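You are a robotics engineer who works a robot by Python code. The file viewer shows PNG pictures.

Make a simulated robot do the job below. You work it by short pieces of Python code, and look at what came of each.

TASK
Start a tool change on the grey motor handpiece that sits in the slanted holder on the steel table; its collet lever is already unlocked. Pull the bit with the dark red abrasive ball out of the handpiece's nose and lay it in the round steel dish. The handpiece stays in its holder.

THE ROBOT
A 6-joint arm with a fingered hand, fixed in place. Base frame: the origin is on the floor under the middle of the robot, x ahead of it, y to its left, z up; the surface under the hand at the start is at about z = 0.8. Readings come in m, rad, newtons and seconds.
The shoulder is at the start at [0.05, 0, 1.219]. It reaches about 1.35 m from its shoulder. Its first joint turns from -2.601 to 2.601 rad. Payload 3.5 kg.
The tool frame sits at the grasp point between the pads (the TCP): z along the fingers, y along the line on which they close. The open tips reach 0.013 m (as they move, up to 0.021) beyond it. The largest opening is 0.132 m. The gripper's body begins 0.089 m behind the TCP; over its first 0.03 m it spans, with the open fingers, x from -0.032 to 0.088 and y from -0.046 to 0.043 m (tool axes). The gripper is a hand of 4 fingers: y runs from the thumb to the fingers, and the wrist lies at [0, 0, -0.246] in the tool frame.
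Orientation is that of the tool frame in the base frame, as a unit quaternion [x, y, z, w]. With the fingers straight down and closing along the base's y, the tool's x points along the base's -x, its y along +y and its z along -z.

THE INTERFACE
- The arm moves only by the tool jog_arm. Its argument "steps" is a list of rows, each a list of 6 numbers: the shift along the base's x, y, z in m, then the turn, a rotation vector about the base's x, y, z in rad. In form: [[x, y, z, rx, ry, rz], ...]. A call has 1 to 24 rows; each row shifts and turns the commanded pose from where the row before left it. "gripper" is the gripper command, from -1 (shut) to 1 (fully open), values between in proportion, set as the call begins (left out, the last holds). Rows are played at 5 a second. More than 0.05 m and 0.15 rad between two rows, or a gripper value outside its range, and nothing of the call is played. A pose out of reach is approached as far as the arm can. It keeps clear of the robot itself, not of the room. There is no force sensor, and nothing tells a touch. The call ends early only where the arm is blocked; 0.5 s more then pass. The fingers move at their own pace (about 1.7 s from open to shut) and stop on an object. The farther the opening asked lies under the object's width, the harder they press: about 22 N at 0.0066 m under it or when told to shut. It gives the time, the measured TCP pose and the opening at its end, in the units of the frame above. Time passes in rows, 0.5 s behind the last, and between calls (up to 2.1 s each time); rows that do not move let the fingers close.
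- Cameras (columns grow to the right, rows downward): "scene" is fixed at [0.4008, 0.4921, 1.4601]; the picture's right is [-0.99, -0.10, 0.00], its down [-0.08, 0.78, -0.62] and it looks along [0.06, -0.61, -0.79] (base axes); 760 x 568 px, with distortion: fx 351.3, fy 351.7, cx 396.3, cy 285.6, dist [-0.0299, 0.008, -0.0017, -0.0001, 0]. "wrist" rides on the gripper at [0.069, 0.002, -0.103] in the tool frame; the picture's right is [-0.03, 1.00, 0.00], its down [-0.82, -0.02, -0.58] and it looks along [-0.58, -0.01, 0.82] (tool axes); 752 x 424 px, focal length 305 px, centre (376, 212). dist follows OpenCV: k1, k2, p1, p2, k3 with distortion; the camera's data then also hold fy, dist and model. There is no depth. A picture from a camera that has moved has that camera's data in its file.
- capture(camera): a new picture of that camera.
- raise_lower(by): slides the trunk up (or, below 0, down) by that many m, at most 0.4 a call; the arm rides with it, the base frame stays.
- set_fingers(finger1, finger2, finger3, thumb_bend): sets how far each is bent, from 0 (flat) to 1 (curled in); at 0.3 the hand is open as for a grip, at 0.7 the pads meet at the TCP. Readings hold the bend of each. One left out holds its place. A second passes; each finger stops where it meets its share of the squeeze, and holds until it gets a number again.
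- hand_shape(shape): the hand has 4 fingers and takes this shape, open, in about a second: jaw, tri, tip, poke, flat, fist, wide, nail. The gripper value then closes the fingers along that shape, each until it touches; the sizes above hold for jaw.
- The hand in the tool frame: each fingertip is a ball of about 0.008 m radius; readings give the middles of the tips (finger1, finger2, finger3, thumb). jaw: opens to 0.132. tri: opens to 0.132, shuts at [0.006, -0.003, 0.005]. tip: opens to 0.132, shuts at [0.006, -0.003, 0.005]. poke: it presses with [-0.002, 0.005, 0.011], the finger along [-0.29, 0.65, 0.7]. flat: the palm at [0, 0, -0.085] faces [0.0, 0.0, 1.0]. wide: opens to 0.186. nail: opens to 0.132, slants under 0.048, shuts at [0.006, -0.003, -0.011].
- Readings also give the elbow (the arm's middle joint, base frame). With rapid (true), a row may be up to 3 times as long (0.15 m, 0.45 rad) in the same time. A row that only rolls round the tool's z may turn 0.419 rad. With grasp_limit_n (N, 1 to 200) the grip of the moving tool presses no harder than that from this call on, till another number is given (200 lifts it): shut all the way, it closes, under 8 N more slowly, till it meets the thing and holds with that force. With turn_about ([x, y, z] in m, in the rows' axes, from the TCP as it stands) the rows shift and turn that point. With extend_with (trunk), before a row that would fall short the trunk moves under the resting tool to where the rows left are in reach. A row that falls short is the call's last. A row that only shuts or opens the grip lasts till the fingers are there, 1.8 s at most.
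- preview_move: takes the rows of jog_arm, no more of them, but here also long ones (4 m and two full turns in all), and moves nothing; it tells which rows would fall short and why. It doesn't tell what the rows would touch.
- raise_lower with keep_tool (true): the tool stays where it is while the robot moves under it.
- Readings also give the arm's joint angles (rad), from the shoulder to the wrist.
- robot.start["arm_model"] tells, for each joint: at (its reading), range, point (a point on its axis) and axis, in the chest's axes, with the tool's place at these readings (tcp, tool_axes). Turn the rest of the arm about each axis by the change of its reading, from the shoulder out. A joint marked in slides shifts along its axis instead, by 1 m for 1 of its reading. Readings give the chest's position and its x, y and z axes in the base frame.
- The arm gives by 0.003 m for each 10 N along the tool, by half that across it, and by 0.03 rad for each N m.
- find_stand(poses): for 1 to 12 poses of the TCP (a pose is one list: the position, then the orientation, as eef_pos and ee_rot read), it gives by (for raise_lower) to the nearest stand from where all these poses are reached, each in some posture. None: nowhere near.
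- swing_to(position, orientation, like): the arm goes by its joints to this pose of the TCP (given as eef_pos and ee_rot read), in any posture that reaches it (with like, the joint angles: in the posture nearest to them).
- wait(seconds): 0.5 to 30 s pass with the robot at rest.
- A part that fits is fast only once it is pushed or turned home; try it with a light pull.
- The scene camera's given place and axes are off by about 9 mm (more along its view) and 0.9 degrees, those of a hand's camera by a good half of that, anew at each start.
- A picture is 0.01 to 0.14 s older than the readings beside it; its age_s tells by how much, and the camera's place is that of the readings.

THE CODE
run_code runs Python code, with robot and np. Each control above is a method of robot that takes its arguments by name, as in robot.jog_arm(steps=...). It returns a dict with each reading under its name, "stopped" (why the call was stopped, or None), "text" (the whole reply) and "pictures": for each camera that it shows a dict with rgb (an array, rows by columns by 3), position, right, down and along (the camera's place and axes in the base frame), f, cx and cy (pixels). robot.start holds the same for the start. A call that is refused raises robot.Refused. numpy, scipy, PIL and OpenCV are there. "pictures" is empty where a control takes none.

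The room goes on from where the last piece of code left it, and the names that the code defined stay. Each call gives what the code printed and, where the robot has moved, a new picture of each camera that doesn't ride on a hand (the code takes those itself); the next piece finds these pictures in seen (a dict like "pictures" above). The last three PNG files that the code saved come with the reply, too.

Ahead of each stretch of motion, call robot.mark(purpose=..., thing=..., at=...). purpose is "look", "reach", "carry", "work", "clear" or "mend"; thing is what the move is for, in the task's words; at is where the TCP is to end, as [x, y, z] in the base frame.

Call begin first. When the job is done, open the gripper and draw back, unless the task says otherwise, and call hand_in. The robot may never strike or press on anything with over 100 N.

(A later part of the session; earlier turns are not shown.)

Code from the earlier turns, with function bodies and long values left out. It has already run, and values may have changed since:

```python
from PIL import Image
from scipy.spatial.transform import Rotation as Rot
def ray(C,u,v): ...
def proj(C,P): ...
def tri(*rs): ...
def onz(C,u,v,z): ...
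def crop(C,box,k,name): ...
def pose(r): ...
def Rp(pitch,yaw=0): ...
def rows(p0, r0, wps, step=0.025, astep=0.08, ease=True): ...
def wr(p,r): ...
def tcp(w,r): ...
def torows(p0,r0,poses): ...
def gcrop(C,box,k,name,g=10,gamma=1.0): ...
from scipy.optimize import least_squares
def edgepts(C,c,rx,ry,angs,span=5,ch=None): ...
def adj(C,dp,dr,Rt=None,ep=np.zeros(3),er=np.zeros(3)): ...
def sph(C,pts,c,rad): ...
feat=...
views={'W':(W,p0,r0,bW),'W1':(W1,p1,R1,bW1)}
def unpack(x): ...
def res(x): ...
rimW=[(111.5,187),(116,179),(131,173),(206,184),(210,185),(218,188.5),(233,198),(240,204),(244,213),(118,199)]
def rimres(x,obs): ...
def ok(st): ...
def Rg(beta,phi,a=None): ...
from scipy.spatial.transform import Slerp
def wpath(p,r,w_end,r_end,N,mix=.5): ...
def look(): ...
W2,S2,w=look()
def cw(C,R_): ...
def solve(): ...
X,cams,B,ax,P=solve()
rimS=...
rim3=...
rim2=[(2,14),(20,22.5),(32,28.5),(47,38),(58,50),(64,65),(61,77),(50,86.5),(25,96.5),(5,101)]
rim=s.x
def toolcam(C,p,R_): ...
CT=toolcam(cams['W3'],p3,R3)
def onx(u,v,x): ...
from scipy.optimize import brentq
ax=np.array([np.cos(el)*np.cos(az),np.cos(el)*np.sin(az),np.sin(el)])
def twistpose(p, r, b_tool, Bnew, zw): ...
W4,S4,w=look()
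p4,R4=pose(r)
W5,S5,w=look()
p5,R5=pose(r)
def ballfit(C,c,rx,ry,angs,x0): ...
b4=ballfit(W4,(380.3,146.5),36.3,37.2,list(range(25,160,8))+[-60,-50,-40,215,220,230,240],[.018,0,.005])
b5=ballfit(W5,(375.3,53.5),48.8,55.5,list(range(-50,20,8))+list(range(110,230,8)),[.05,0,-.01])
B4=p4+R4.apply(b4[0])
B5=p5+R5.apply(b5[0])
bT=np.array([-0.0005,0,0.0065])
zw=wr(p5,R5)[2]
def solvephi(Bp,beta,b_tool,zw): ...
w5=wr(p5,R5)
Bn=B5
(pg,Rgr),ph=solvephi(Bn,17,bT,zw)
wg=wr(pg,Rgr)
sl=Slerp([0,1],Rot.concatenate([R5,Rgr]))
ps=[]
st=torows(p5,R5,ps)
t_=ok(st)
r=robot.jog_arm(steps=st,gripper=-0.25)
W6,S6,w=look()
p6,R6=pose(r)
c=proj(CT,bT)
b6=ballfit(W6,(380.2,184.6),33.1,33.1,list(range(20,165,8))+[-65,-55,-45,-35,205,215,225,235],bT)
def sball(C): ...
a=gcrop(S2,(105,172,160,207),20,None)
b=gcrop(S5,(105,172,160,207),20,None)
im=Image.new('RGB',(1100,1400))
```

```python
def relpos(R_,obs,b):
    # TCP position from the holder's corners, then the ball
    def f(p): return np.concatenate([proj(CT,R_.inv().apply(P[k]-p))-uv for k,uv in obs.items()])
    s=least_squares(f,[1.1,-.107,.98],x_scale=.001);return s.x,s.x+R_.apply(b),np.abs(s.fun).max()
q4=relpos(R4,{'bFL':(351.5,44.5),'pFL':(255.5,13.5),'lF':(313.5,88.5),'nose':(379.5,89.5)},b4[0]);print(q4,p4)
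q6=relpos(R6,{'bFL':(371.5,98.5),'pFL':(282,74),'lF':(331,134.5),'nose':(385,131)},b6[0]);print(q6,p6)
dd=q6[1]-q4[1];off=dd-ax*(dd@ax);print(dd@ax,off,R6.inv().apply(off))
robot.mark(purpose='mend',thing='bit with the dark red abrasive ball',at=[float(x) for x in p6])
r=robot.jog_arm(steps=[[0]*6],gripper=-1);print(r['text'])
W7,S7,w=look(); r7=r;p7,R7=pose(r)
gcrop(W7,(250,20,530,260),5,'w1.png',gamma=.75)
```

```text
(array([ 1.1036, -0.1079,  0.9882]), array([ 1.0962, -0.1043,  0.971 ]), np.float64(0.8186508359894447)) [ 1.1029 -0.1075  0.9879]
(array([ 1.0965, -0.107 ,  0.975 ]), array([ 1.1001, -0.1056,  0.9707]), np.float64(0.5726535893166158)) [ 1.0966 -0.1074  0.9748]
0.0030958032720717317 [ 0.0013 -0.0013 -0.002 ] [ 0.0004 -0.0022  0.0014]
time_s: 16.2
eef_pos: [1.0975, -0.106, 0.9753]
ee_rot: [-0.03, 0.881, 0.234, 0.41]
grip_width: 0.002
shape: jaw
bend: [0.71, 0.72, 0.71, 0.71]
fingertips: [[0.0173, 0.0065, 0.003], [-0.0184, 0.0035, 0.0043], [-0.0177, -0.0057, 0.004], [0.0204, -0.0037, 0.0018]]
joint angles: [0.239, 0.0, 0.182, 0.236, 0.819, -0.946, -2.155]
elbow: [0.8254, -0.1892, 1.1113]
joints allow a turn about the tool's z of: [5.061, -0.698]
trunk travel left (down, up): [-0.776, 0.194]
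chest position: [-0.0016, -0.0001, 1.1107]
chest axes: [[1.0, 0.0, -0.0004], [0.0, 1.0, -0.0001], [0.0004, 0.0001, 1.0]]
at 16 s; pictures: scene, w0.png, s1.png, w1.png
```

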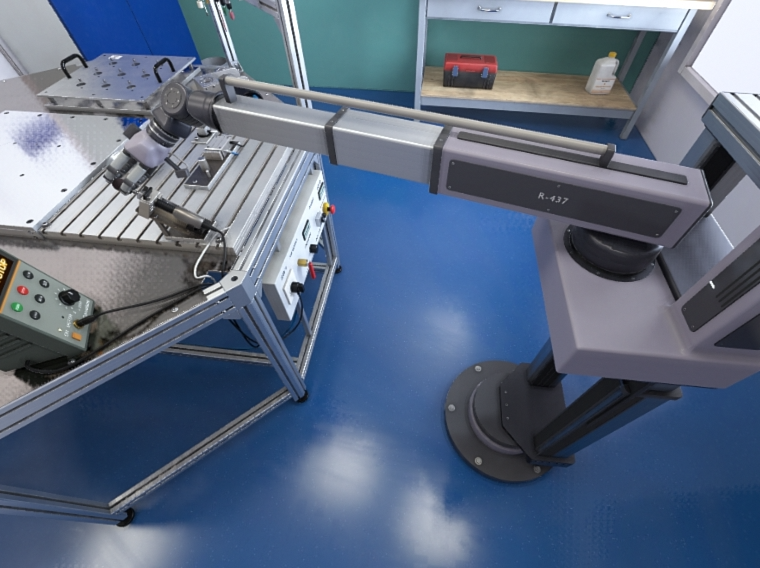

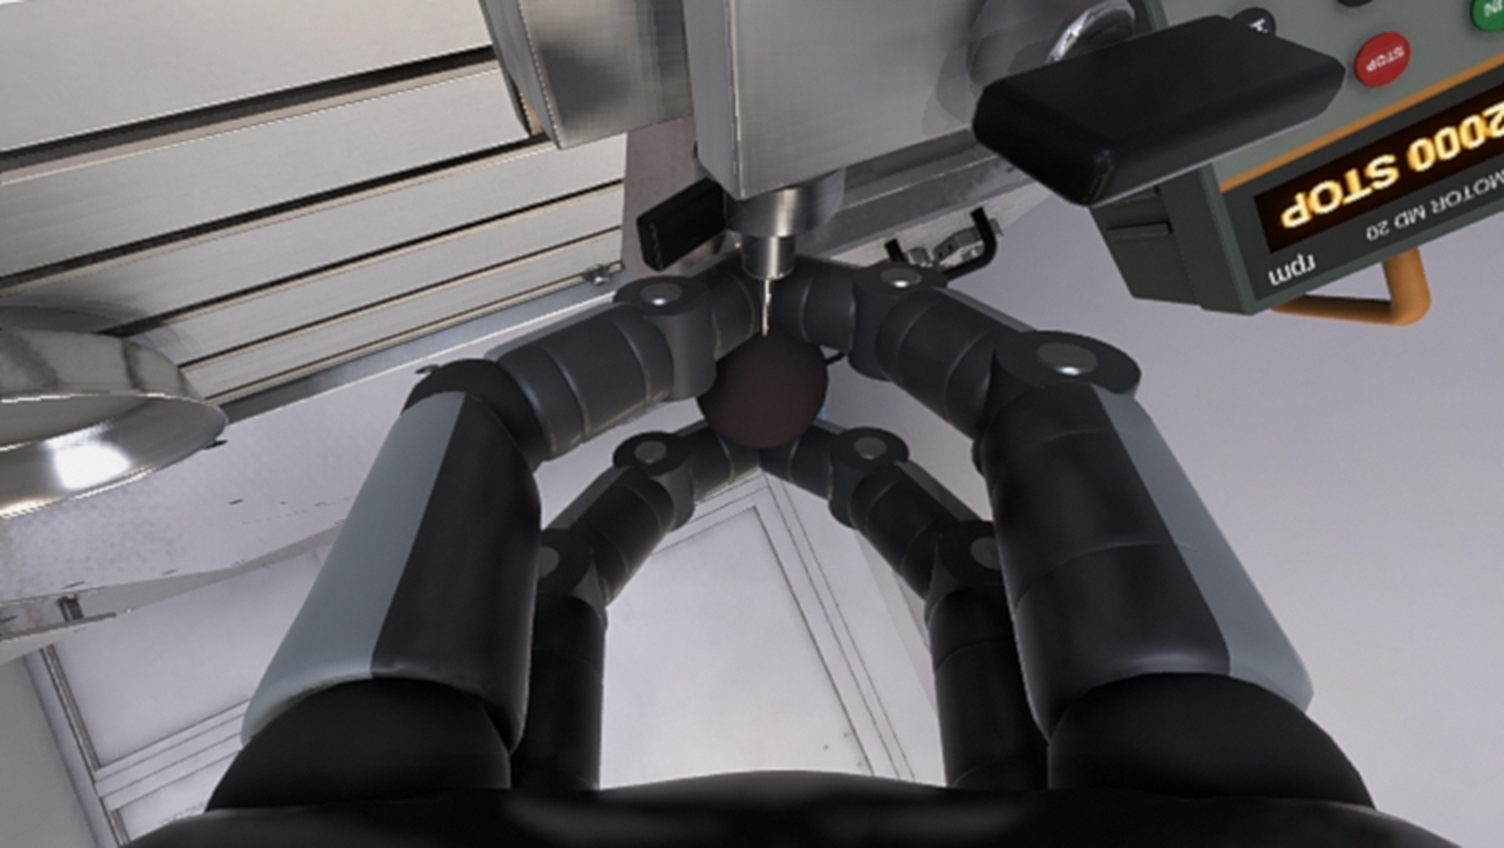

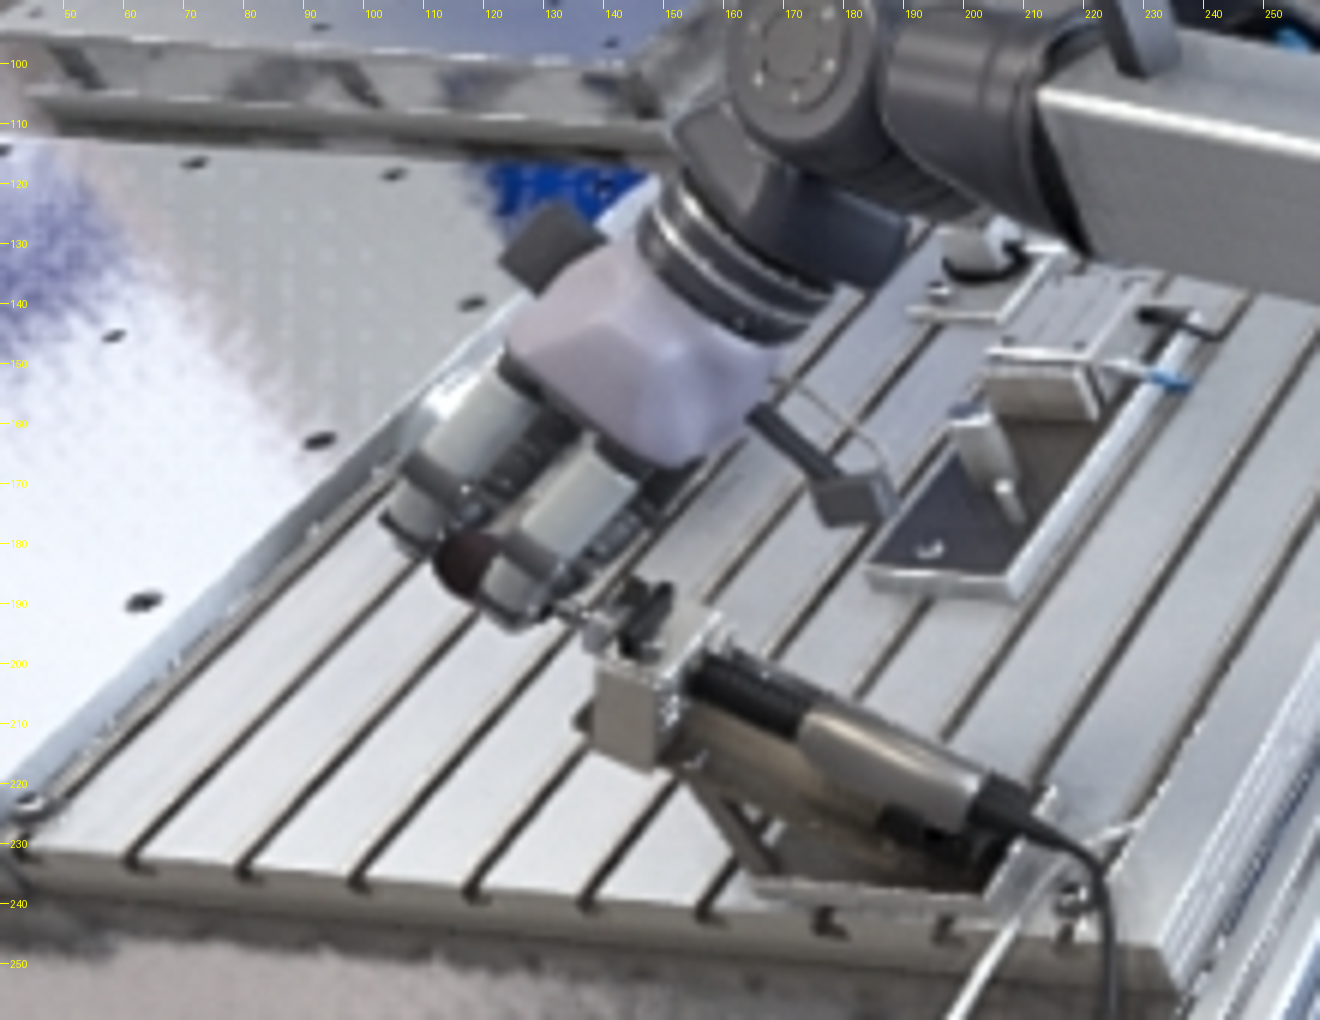

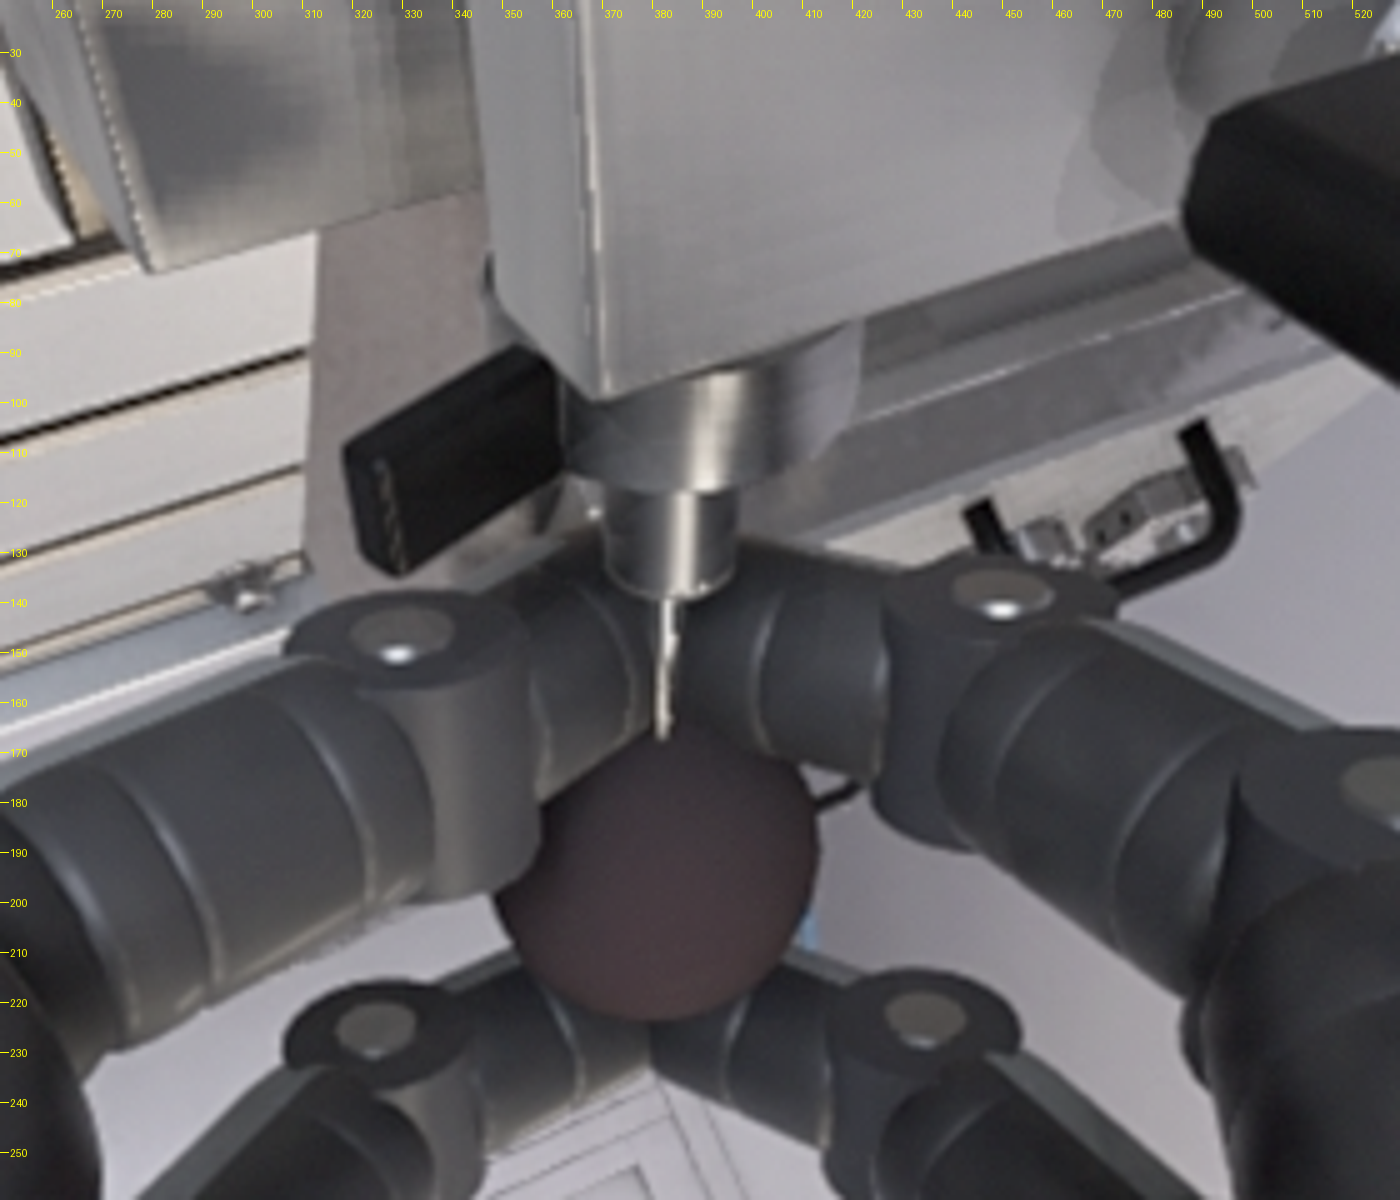

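```python
bT=np.array([-0.001,0,0.0045])
def pull(p,R_,dist,N):
    b0=p+R_.apply(bT);zw=wr(p,R_)[2];ps=[]
    for i in range(1,N+1):
        t=i/N;e=0.4*t+0.6*(3*t*t-2*t**3)
        q,f=twistpose(p,R_,bT,b0+ax*dist*e,zw);ps.append(q)
    return ps
ps=pull(p7,R7,0.016,6);st=torows(p7,R7,ps);t_=ok(st);assert t_.startswith('every'),t_
robot.mark(purpose='work',thing='bit with the dark red abrasive ball',at=[float(x) for x in ps[-1][0]])
r=robot.jog_arm(steps=st);print(r['text']);print(ps[-1][0],ps[-1][1].as_quat())
W8,S8,w=look(); r8=r;p8,R8=pose(r)
gcrop(W8,(250,20,530,260),5,'w1.png',gamma=.75)
```

```text
time_s: 17.8
eef_pos: [1.1098, -0.1069, 0.9828]
ee_rot: [-0.034, 0.872, 0.273, 0.406]
grip_width: 0.0007
shape: jaw
bend: [0.71, 0.72, 0.71, 0.73]
fingertips: [[0.0186, 0.0063, 0.0034], [-0.0184, 0.0035, 0.0043], [-0.018, -0.0067, 0.0055], [0.0208, -0.0008, 0.0008]]
joint angles: [0.255, 0.0, 0.194, 0.246, 0.902, -0.998, -2.185]
elbow: [0.8414, -0.2028, 1.1119]
joints allow a turn about the tool's z of: [5.061, -0.698]
trunk travel left (down, up): [-0.776, 0.194]
chest position: [-0.0019, -0.0002, 1.1108]
chest axes: [[1.0, 0.0, -0.0001], [0.0, 1.0, 0.0], [0.0001, 0.0, 1.0]]
[ 1.111  -0.1063  0.9838] [-0.0357  0.871   0.2754  0.4054]
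at 18 s; pictures: scene, w0.png, s1.png, w1.png
```

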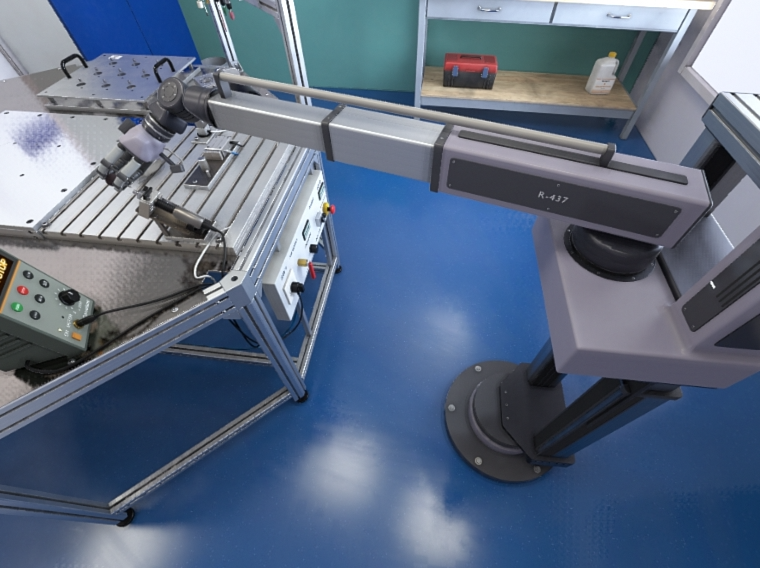

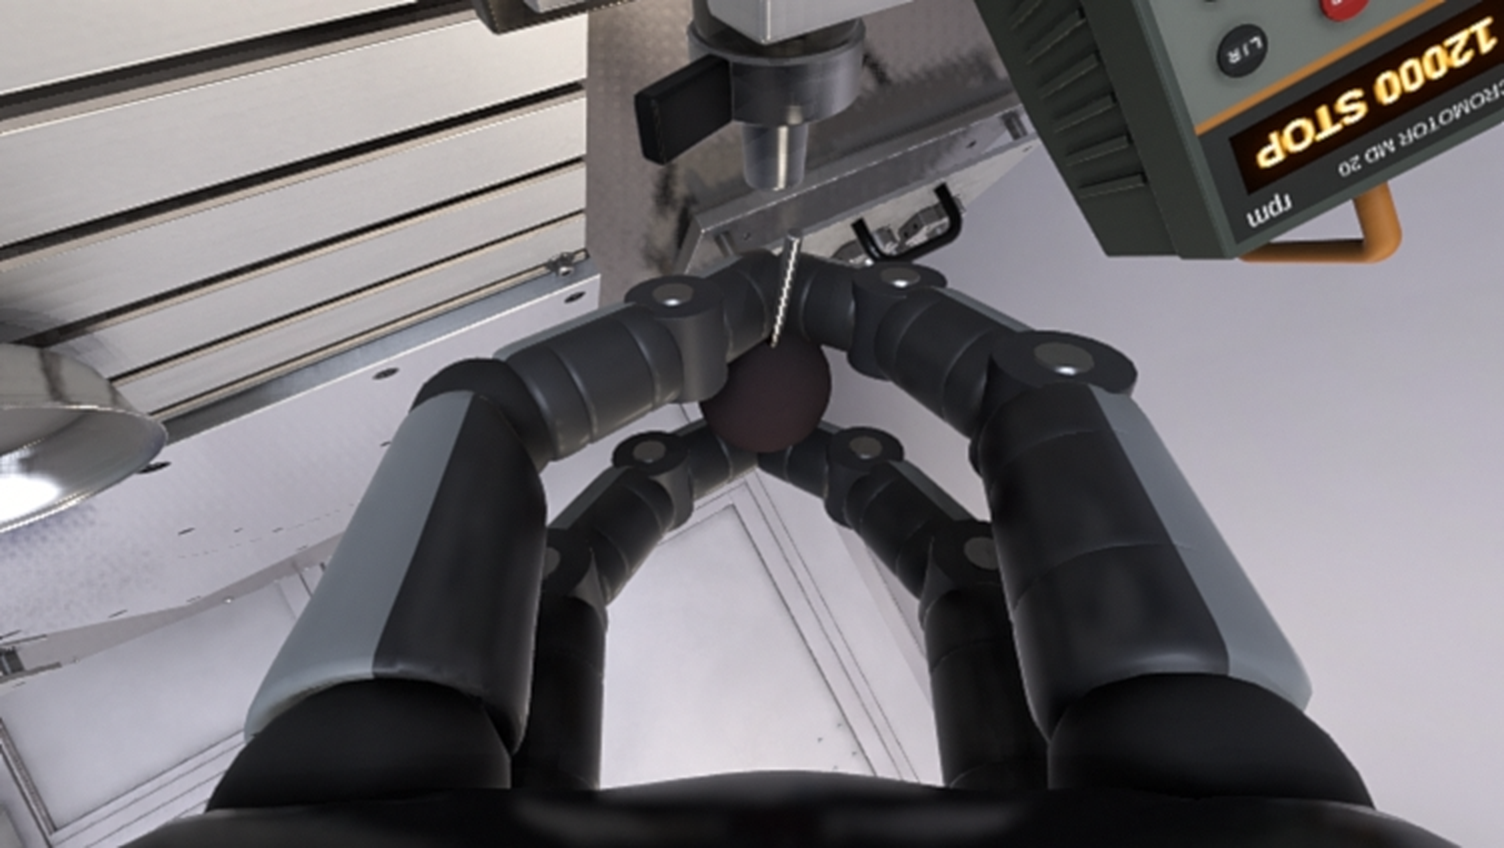

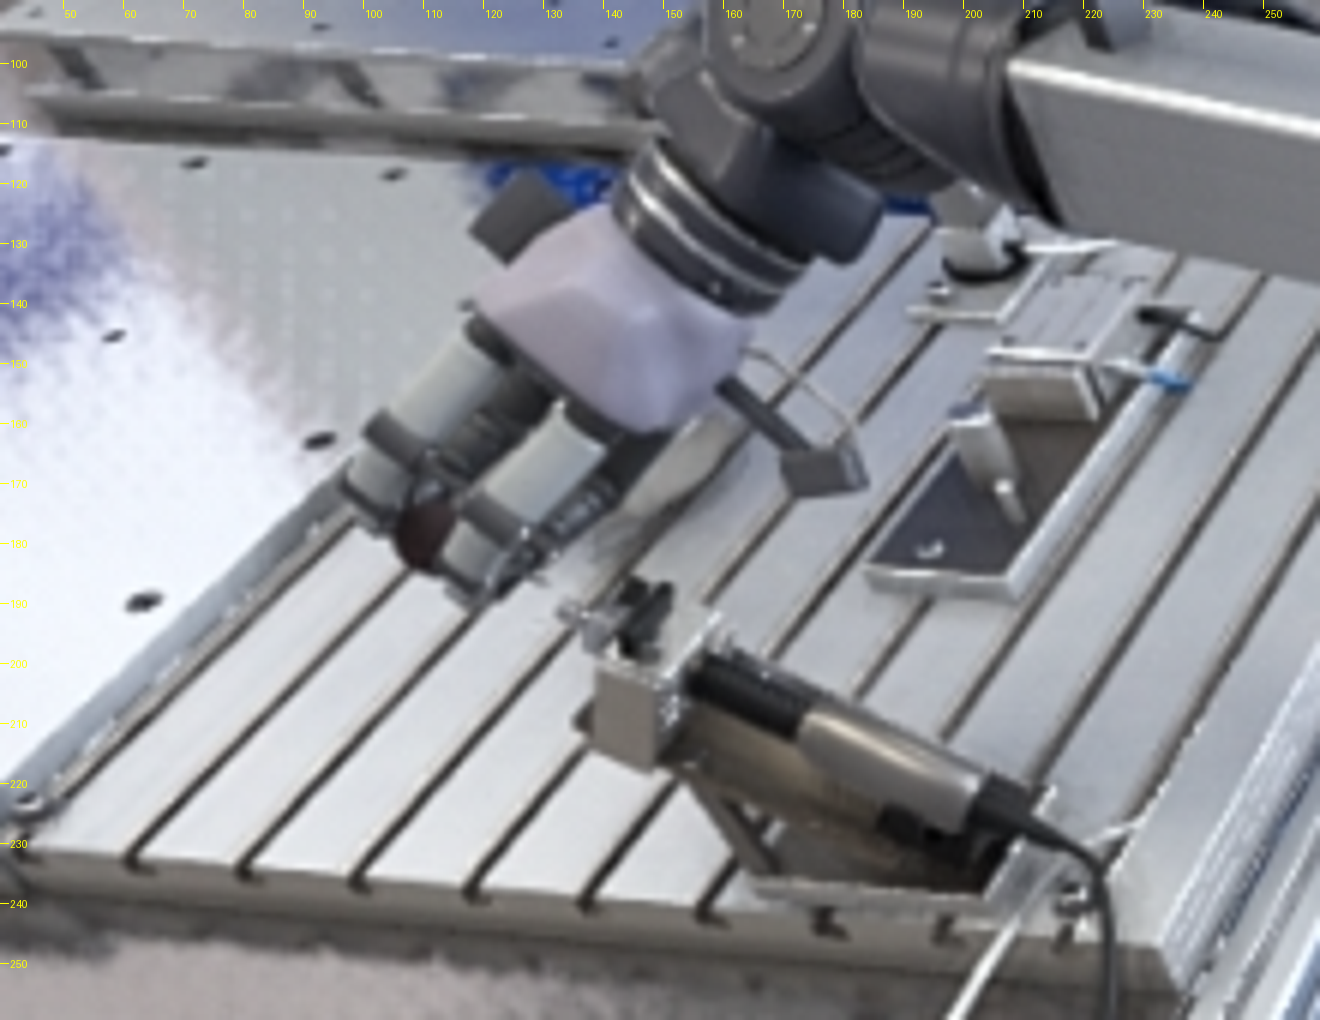

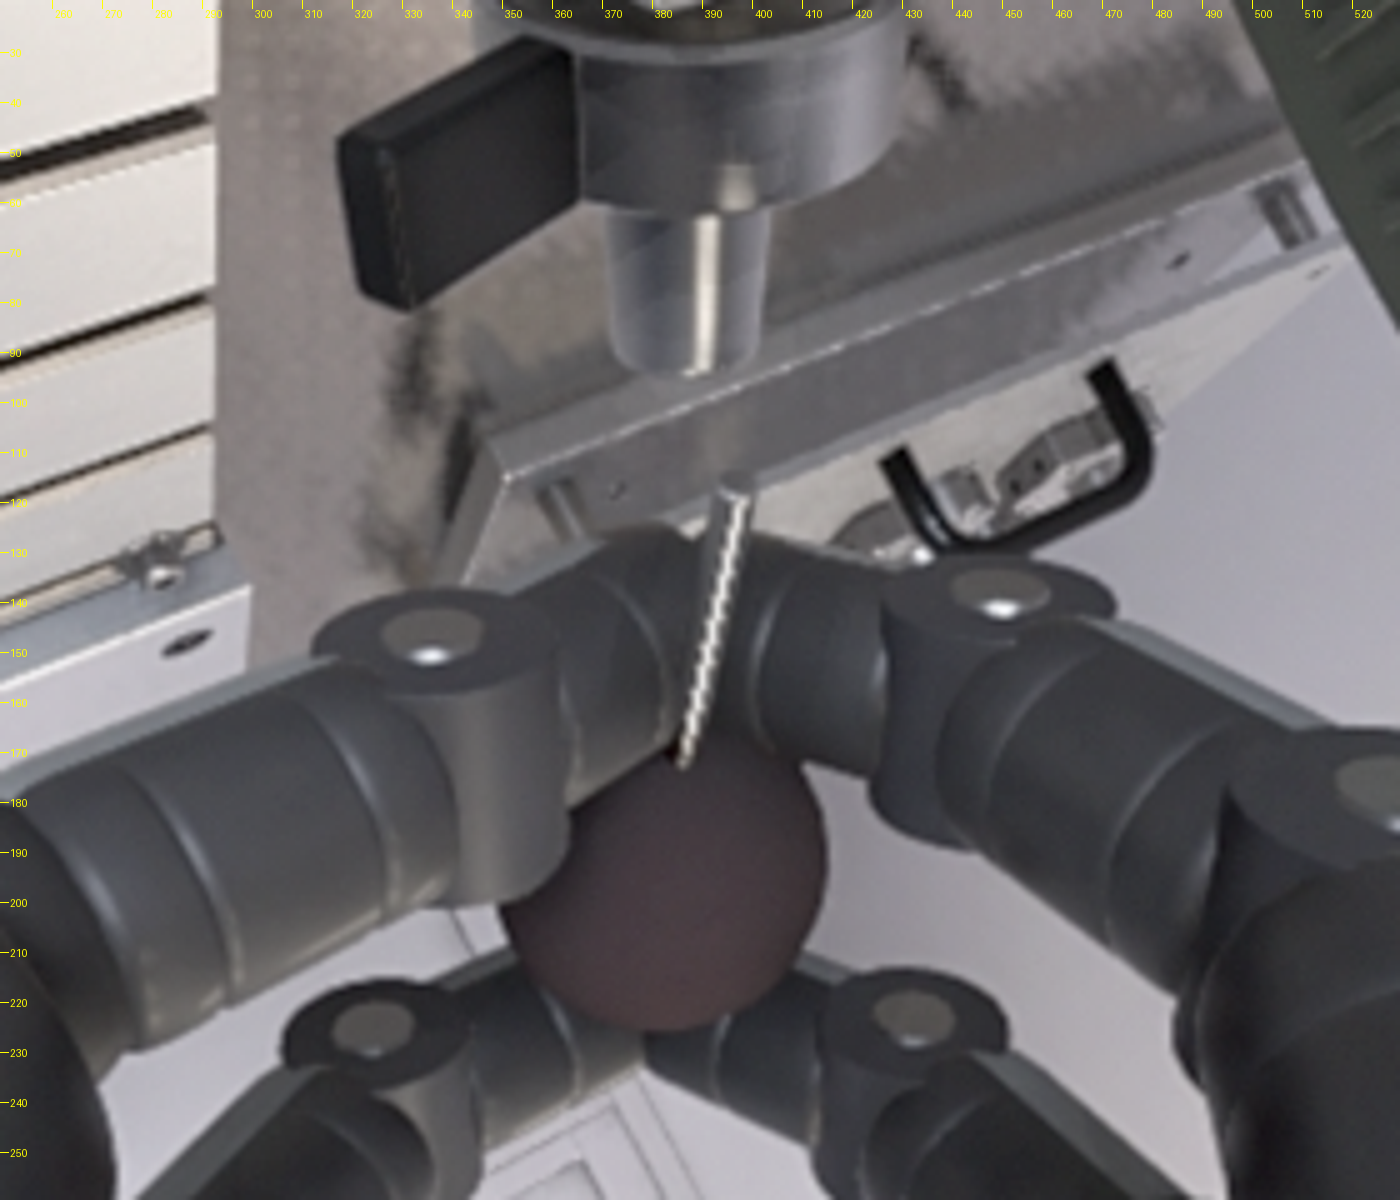

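```python
b8=ballfit(W8,(382.3,192.5),33,33,list(range(-25,30,6))+list(range(40,150,8)),bT);print(b8)
D=np.array([1.280,-0.355]);zf=0.835;zr=0.870;Rr=0.0735;Rf=0.059
def dishdist(p):
    r=np.hypot(p[0]-D[0],p[1]-D[1]);q=np.array([r,p[2]]);best=1
    for a,b in(((0,zf),(Rf,zf)),((Rf,zf),(Rr,zr)),((Rr,0.83),(1,0.83))):
        a,b=np.array(a),np.array(b);t=np.clip((q-a)@(b-a)/((b-a)@(b-a)),0,1);best=min(best,np.linalg.norm(q-a-t*(b-a)))
    return best
def handpts(yt):
    out=[]
    yd=yt+.011;yp=.040+.37*yt
    for x in(.018,-.018):
        for s in(1,-1):
            J=[np.array([x,s*yt,.005]),np.array([x,s*yd,-.012]),np.array([x,s*yp,-.044]),np.array([x,s*.03,-.092])]
            for k,(a,b,ra,rb) in enumerate(zip(J,J[1:],(.008,.0105,.013),(.0095,.012,.013))):
                out+=[(['dist','mid','prox'][k],a+(b-a)*t,ra+(rb-ra)*t) for t in np.linspace(0,1,6)]
    out+=[('cam',np.array([x,y,z]),0.001) for x in(.055,.088) for y in(-.02,.02) for z in(-.089,-.119)]
    out+=[('palm',np.array([.035,y,z]),0.001) for y in(-.046,0,.046) for z in(-.089,-.138)]
    return out
rd=D-np.array([.05,0]);rad=np.linalg.norm(rd);u=rd/rad;yaw=np.degrees(np.arctan2(u[1],u[0]))
for offs in(-.01,0,.008,.016):
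    th=np.degrees(np.arcsin((rad+offs-1.104)/.2514));Rd=Rp(th,yaw)
    bz=zf+.018*np.sin(np.radians(th))+.008+.002
    pt=np.r_[D+u*offs,bz]-Rd.apply([0,0,.005]);o={}
    for yt in(.006,.028):
        for n,q,ra in handpts(yt): o[n]=min(o.get(n,1),dishdist(pt+Rd.apply(q))-ra)
    print(offs,round(th,1),round(bz,4),{k:round(v,4) for k,v in o.items()})
```

```text
(array([-0.0028, -0.0005,  0.0042]), np.float64(4.088272476255135))
-0.01 41.4 0.8569 {'dist': np.float64(0.002), 'mid': np.float64(-0.0042), 'prox': np.float64(-0.0011), 'cam': np.float64(0.0382), 'palm': np.float64(0.0414)}
0 44.5 0.8576 {'dist': np.float64(0.002), 'mid': np.float64(-0.0011), 'prox': np.float64(-0.0021), 'cam': np.float64(0.032), 'palm': np.float64(0.0338)}
0.008 47.1 0.8582 {'dist': np.float64(0.002), 'mid': np.float64(0.0003), 'prox': np.float64(-0.0007), 'cam': np.float64(0.0267), 'palm': np.float64(0.0278)}
0.016 49.9 0.8588 {'dist': np.float64(0.002), 'mid': np.float64(0.0028), 'prox': np.float64(0.0018), 'cam': np.float64(0.0203), 'palm': np.float64(0.0221)}
at 18 s; pictures: none, as the robot has not moved
```

```python
offs=0.018;bT=np.array([-0.002,0,0.0045])
th=np.degrees(np.arcsin((rad+offs-1.104)/.2514));Rd=Rp(th,yaw)
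wd=np.array([.05,0])+u*1.104
ps=wpath(p8,R8,wd,Rd,12,mix=.7);st=torows(p8,R8,ps);t_=ok(st);print(th,t_)
obs=[P[k] for k in('bRL','bFL','bRR','pRL','pFL','lF','nose','col')]+[np.array(a) for a in((1.0165,-.0996,.977),(1.05,-.346,.895),(1.069,-.404,.892))]
hp=handpts(.006)+[('shank',np.array([.036,.004,-.008]),.002)]
cl=[(round(min(np.linalg.norm(p+R_.apply(q)-o)-ra for n,q,ra in hp for o in obs),3),round(min(dishdist(p+R_.apply(q))-ra for n,q,ra in hp),3)) for p,R_ in [(p8,R8)]+ps];print(cl)
print(np.abs(st).max(0))
assert t_.startswith('every') and min(c[0] for c in cl[1:])>=cl[0][0]-0.001 and min(c[1] for c in cl)>0.03
robot.mark(purpose='carry',thing='bit with the dark red abrasive ball',at=[float(x) for x in ps[-1][0][:2]]+[0.862])
r=robot.jog_arm(steps=st);print(r['text']);print(ps[-1][0],ps[-1][1].as_quat())
W9,S9,w=look(); r9=r;p9,R9=pose(r)
```

```text
50.578404331712285 every row is in reach
[(np.float64(0.005), np.float64(0.125)), (np.float64(0.013), np.float64(0.124)), (np.float64(0.029), np.float64(0.12)), (np.float64(0.035), np.float64(0.115)), (np.float64(0.039), np.float64(0.11)), (np.float64(0.059), np.float64(0.106)), (np.float64(0.086), np.float64(0.091)), (np.float64(0.105), np.float64(0.068)), (np.float64(0.101), np.float64(0.059)), (np.float64(0.102), np.float64(0.06)), (np.float64(0.107), np.float64(0.066)), (np.float64(0.113), np.float64(0.076)), (np.float64(0.117), np.float64(0.082))]
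[0.0215 0.0287 0.0049 0.0527 0.0062 0.0641]
time_s: 20.8
eef_pos: [1.2917, -0.361, 0.9542]
ee_rot: [0.124, 0.895, -0.058, 0.425]
grip_width: 0.0001
shape: jaw
bend: [0.71, 0.72, 0.71, 0.74]
fingertips: [[0.0186, 0.0063, 0.0034], [-0.0176, 0.003, 0.0036], [-0.0181, -0.0057, 0.0047], [0.0203, 0.0, 0.0007]]
joint angles: [0.284, 0.0, 0.305, 0.318, 0.016, -0.688, -1.587]
elbow: [1.0154, -0.2816, 1.1104]
joints allow a turn about the tool's z of: [0.0, 0.0]
trunk travel left (down, up): [-0.776, 0.194]
chest position: [0.0006, 0.0003, 1.1103]
chest axes: [[1.0, 0.0, 0.0], [0.0, 1.0, 0.0], [0.0, 0.0, 1.0]]
[ 1.2936 -0.3589  0.9549] [ 0.1266  0.8953 -0.0598  0.423 ]
at 21 s; pictures: scene, w0.png, s1.png
```

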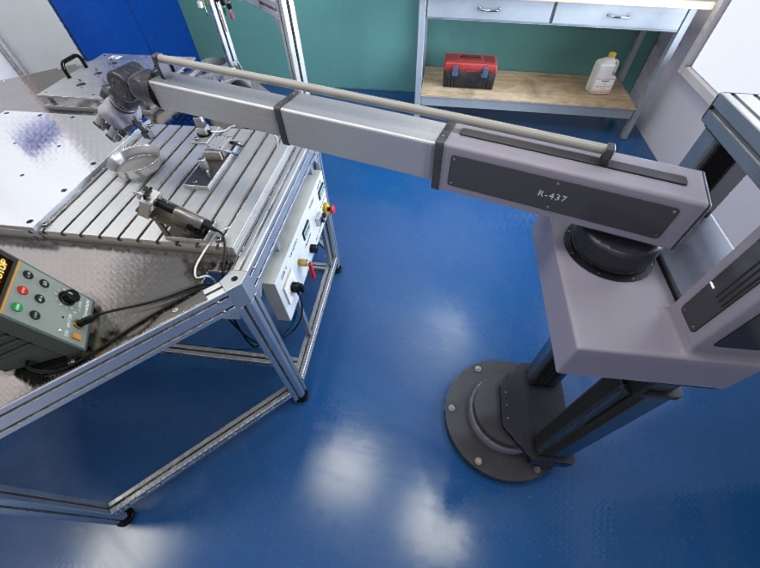

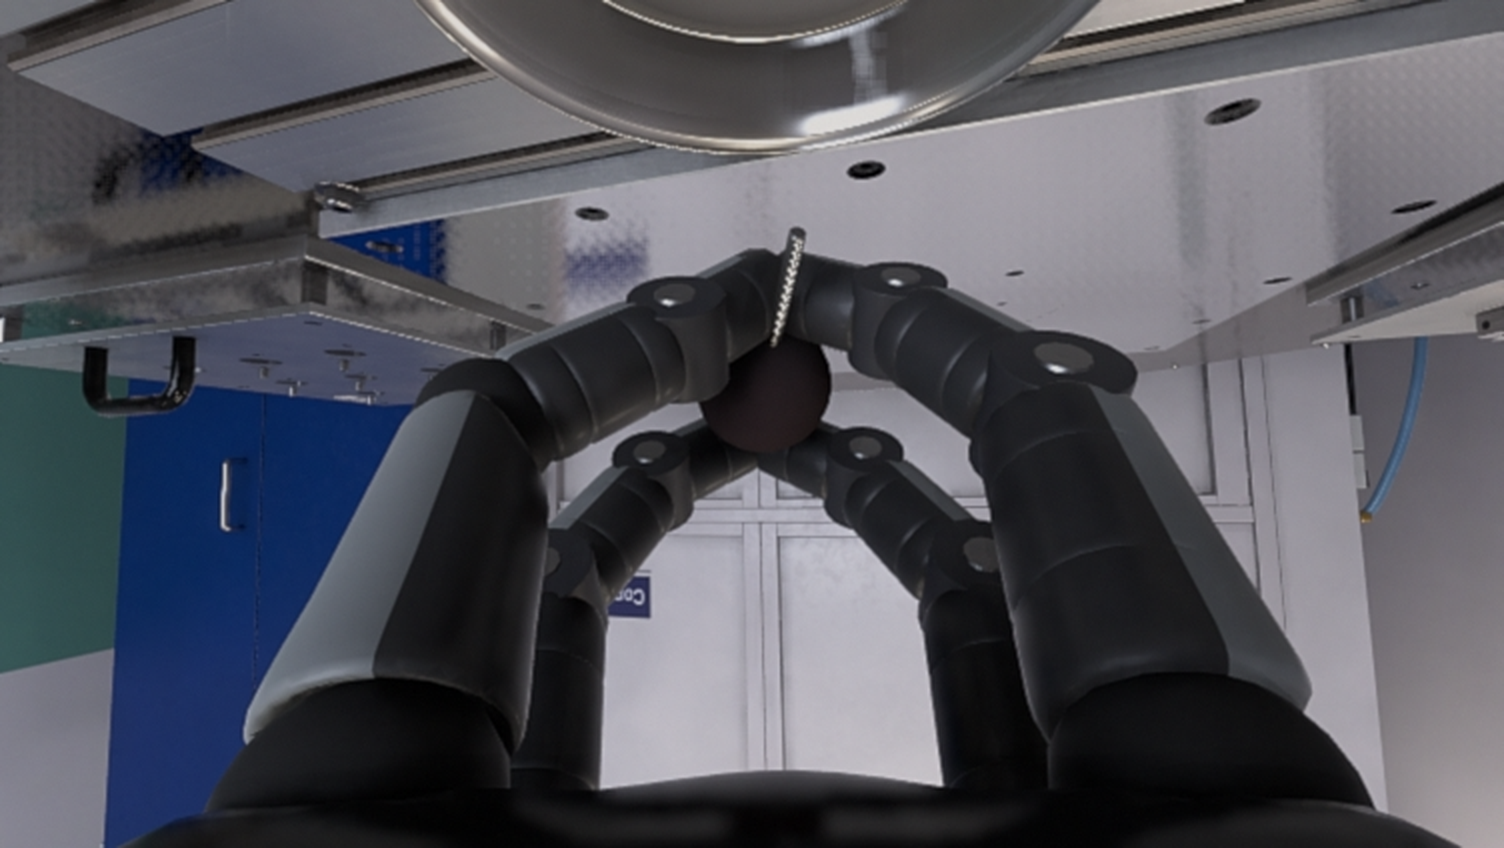

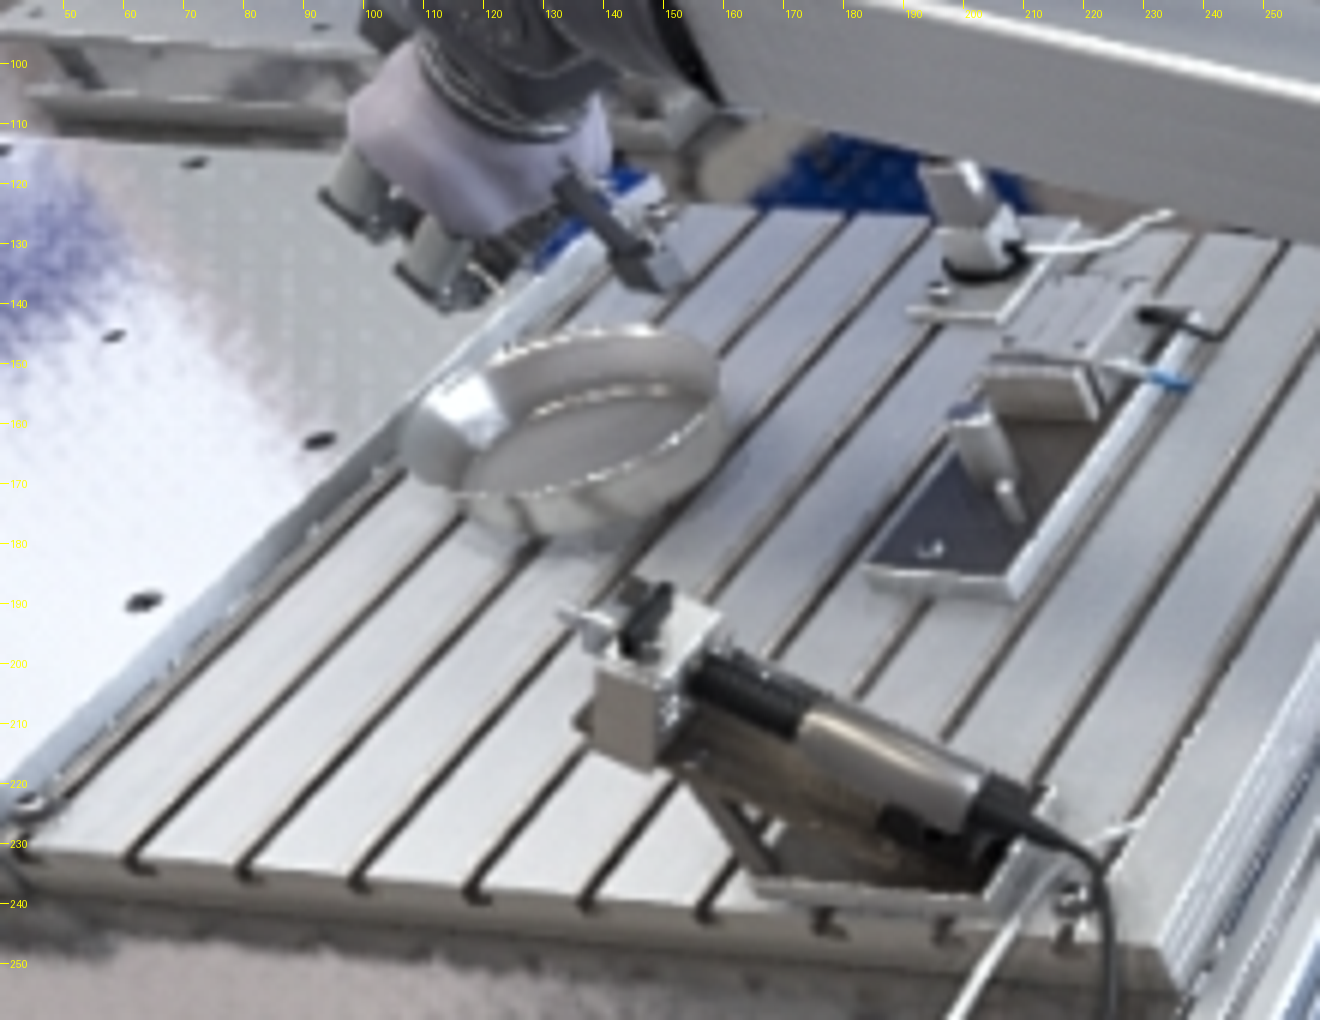

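```python
C9=cw(W9,R9);print({k:proj(C9,P[k]) for k in('h1','h2','h3')})
views['W9']=(W9,p9,R9,np.zeros((0,2)))
feat['h3']['W9']=(432.8,84.3);feat['h2']['W9']=(615.8,55.3)
feat['h5']={'W9':(295.7,106.6),'S':(118.2,140)}
res0=res
def res(x):
    cams,E,B_,ax_,P_=unpack(x)
    return np.r_[res0(x),[(P_[k][2]-P_['h1'][2])/.0004 for k in('h2','h3','h4','h5')]]
X2,cams2,B2,ax2,P2=solve()
h=lambda L_:[(a/2-.25,b/2-.25) for a,b in L_]
rim9=h([(418,0),(482,64),(600,126),(700,149),(760,152),(850,141),(950,111),(1028,64),(1093,0)])
fl9=h([(607,2),(680,30),(760,41),(840,28),(900,3)])
s=least_squares(rimres,rim,args=([(cams2['W1'],rimW),(cams2['S'],rimS),(cams2['W2'],rim2),(cams2['W3'],rim3),(cams2['W9'],rim9)],),loss='soft_l1');print('rim',s.x,np.round(s.fun,1));rim=s.x
fl3h=[(3,177.5),(12,175.5),(30,172),(52,166)];fl2h=[(7,62),(14,60)];flSh=[(128,159),(132,157),(138,155.5),(143,154.7),(149,154.5)]
f=lambda y:rimres([rim[0],rim[1],y[0],y[1]],[(cams2['S'],flSh),(cams2['W2'],fl2h),(cams2['W3'],fl3h),(cams2['W9'],fl9)]);s=least_squares(f,[.83,.06]);print('floor fillet',s.x,np.round(s.fun,1))
f=lambda y:rimres([rim[0],rim[1],y[0],y[1]],[(cams2['S'],[(124,179),(135,178.5),(146,175.5),(155,170.5),(160,164)]),(cams2['W3'],[(5,116),(30,118),(55,122),(75,131)])]);s=least_squares(f,[.83,.06]);print('foot',s.x,np.round(s.fun,1))
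for z in(0.825,0.83,0.835):
    print(z,[onz(cams2['S'],*uv,z)[:2] for uv in[(166,124.5),(153,124)]],[onz(cams2['W9'],*uv,z)[:2] for uv in[(6,33),(97,72)]],[onz(cams2['S'],*uv,z)[:2] for uv in[(81,234),(100,235.5)]],[onz(cams2['W3'],*uv,z)[:2] for uv in[(312,51),(313,14)]])
gcrop(W9,(280,0,480,130),7,'w1.png',gamma=.7)
```

```text
{'h1': array([867.8972,  15.6099]), 'h2': array([614.7936,  55.6735]), 'h3': array([432.0661,  84.5225])}
cost 31.3833525188141 328 max 3.8496325172976316
wrist [-0.0025 -0.0039 -0.0049 -0.0003 -0.0007  0.0013] scene [-0.0016 -0.0021  0.0024  0.0069  0.0083  0.0033]
ball [ 1.0962 -0.1042  0.971   0.0142] [0.0011 0.0006 0.0008 0.0001] el,az [32.552  -0.2345] [0.692 0.256] tip r 0.008944224877163462
bRL [ 1.0207 -0.1191  0.9481] -0.0758673070028427
bFL [ 1.0382 -0.1193  0.9593] -0.055074140856811574
bRR [ 1.0205 -0.0729  0.9486] -0.07596799103584134
pRL [ 1.0311 -0.1333  0.9313] -0.07616206585529513
pFL [ 1.0487 -0.1335  0.9426] -0.05521873406252192
lF [ 1.0565 -0.1267  0.9581] -0.04034720890741361
nut [ 1.3928 -0.0894  0.8342] 0.17639908849123345
h1 [ 1.4277 -0.0876  0.8444] 0.2112456924819303
h2 [ 1.4269 -0.2192  0.8445] 0.21112186031447583
h3 [ 1.4269 -0.3517  0.8444] 0.2114770900664551
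h4 [ 1.5609 -0.0884  0.8444] 0.32356431934857766
h5 [ 1.4272 -0.4851  0.8444] 0.2122602999285913
nose [ 1.0746 -0.1041  0.9572] -0.025660201937079165
col [ 1.0632 -0.1041  0.9499] -0.039161754345650356
j [ 0.9961 -0.1038  0.9071] -0.11879082792681937
rear [ 0.941  -0.1036  0.8719] -0.18414155145594718
cone [ 0.9098 -0.1035  0.852 ] -0.22108044244505873
sh [ 1.0842 -0.1042  0.9633] -0.014227242371058773
{'W': array([ 0.0005, -0.0009, -0.0001, -0.0002,  0.0002, -0.0008]), 'W1': array([-0.0003, -0.0001, -0.0001, -0.0003,  0.001 , -0.0002]), 'W3': array([-0.0005, -0.    ,  0.0004, -0.    , -0.0011, -0.0005]), 'W2': array([ 0.0003,  0.0004,  0.0002,  0.0003, -0.0006,  0.0012]), 'W9': array([ 0.0001,  0.    ,  0.    ,  0.    , -0.    , -0.    ])}
rim [ 1.2809 -0.357   0.8698  0.0739] [ 1.6  1.1  1.1 -1.6 -0.4 -0.3 -1.3 -0.5 -0.6  2.  -0.8 -0.2 -0.2  0.6
 -1.2 -0.4 -0.5  1.8 -0.  -0.6 -0.5 -1.3 -2.1 -3.6 -3.1  0.4  1.3  0.6
  0.9  1.1  0.3  0.1  0.7  0.4 -0.1  0.  -0.6 -1.3  0.2 -0.  -0.6  0.8
  0.5 -0.2 -0.4 -1.2 -0.2 -1.6  0.1  1.2  0.6  0.4  0.6  0.7  2.8  2.
 -0.1]
floor fillet [0.8419 0.0616] [-0.4  1.6  0.1 -0.   0.2 -0.7  0.1  0.2 -1.  -0.2  0.6 -0.3 -0.8  0.1
  0.2  0.4]
foot [0.8395 0.0634] [ 1.6 -0.3 -0.1  0.1 -0.9 -0.5 -0.1  0.8 -0.6]
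0.825 [array([ 1.3476, -0.6317]), array([ 1.3967, -0.6302])] [array([ 1.2917, -0.6314]), array([ 1.3463, -0.6312])] [array([ 1.2846, -0.075 ]), array([ 1.2308, -0.0755])] [array([ 1.2985, -0.0708]), array([ 1.2406, -0.0704])]
0.83 [array([ 1.3401, -0.6229]), array([ 1.3889, -0.6214])] [array([ 1.2875, -0.6211]), array([ 1.3402, -0.6209])] [array([ 1.2776, -0.0705]), array([ 1.2243, -0.0711])] [array([ 1.2888, -0.0729]), array([ 1.2326, -0.0726])]
0.835 [array([ 1.3327, -0.6141]), array([ 1.381 , -0.6126])] [array([ 1.2833, -0.6107]), array([ 1.3342, -0.6105])] [array([ 1.2707, -0.0661]), array([ 1.2178, -0.0666])] [array([ 1.279, -0.075]), array([ 1.2246, -0.0747])]
at 21 s; pictures: w1.png
```

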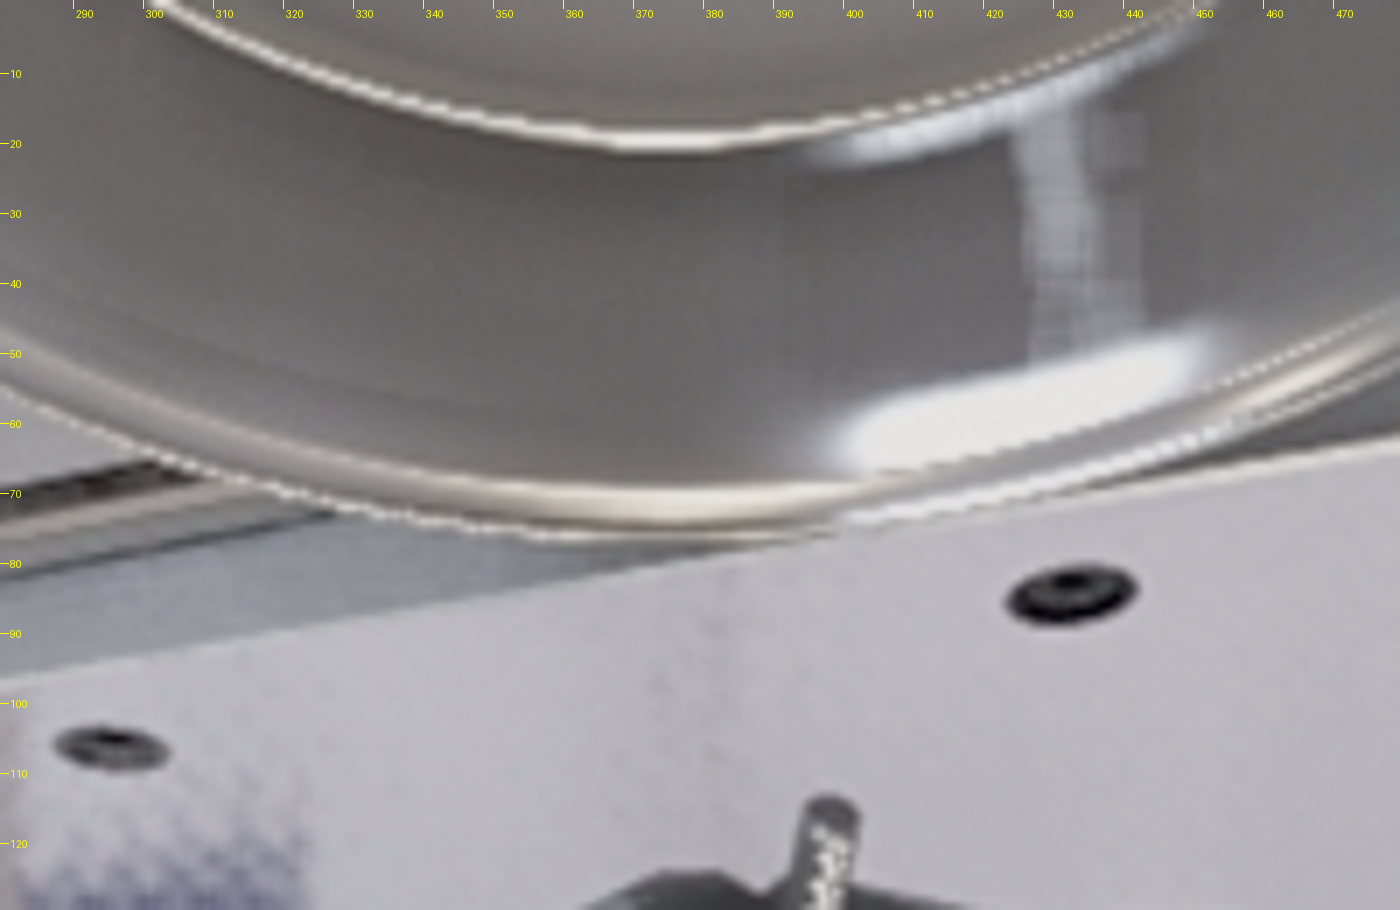

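```python
robot.mark(purpose='carry',thing='bit with the dark red abrasive ball',at=[float(p9[0]),float(p9[1]),0.867])
r=robot.raise_lower(by=float(0.867-p9[2]));print(r['text'])
W10,S10,w=look(); r10=r;p10,R10=pose(r)
gcrop(W10,(250,40,530,260),5,'w1.png',gamma=.7)
gcrop(S10,(95,120,185,190),14,'s1.png')
```

```text
time_s: 22.3
eef_pos: [1.2919, -0.3607, 0.8689]
ee_rot: [0.124, 0.894, -0.057, 0.426]
grip_width: 0.0002
shape: jaw
bend: [0.71, 0.72, 0.71, 0.73]
fingertips: [[0.0186, 0.0063, 0.0034], [-0.0176, 0.003, 0.0036], [-0.0181, -0.0057, 0.0047], [0.0203, 0.0, 0.0007]]
joint angles: [0.284, 0.0, 0.307, 0.316, 0.016, -0.684, -1.587]
elbow: [1.0132, -0.2815, 1.0244]
trunk travel left (down, up): [-0.689, 0.281]
chest position: [-0.0013, 0.001, 1.0237]
chest axes: [[1.0, 0.0, 0.0012], [0.0, 1.0, -0.0003], [-0.0012, 0.0003, 1.0]]
at 22 s; pictures: scene, w0.png, w1.png, s1.png
```

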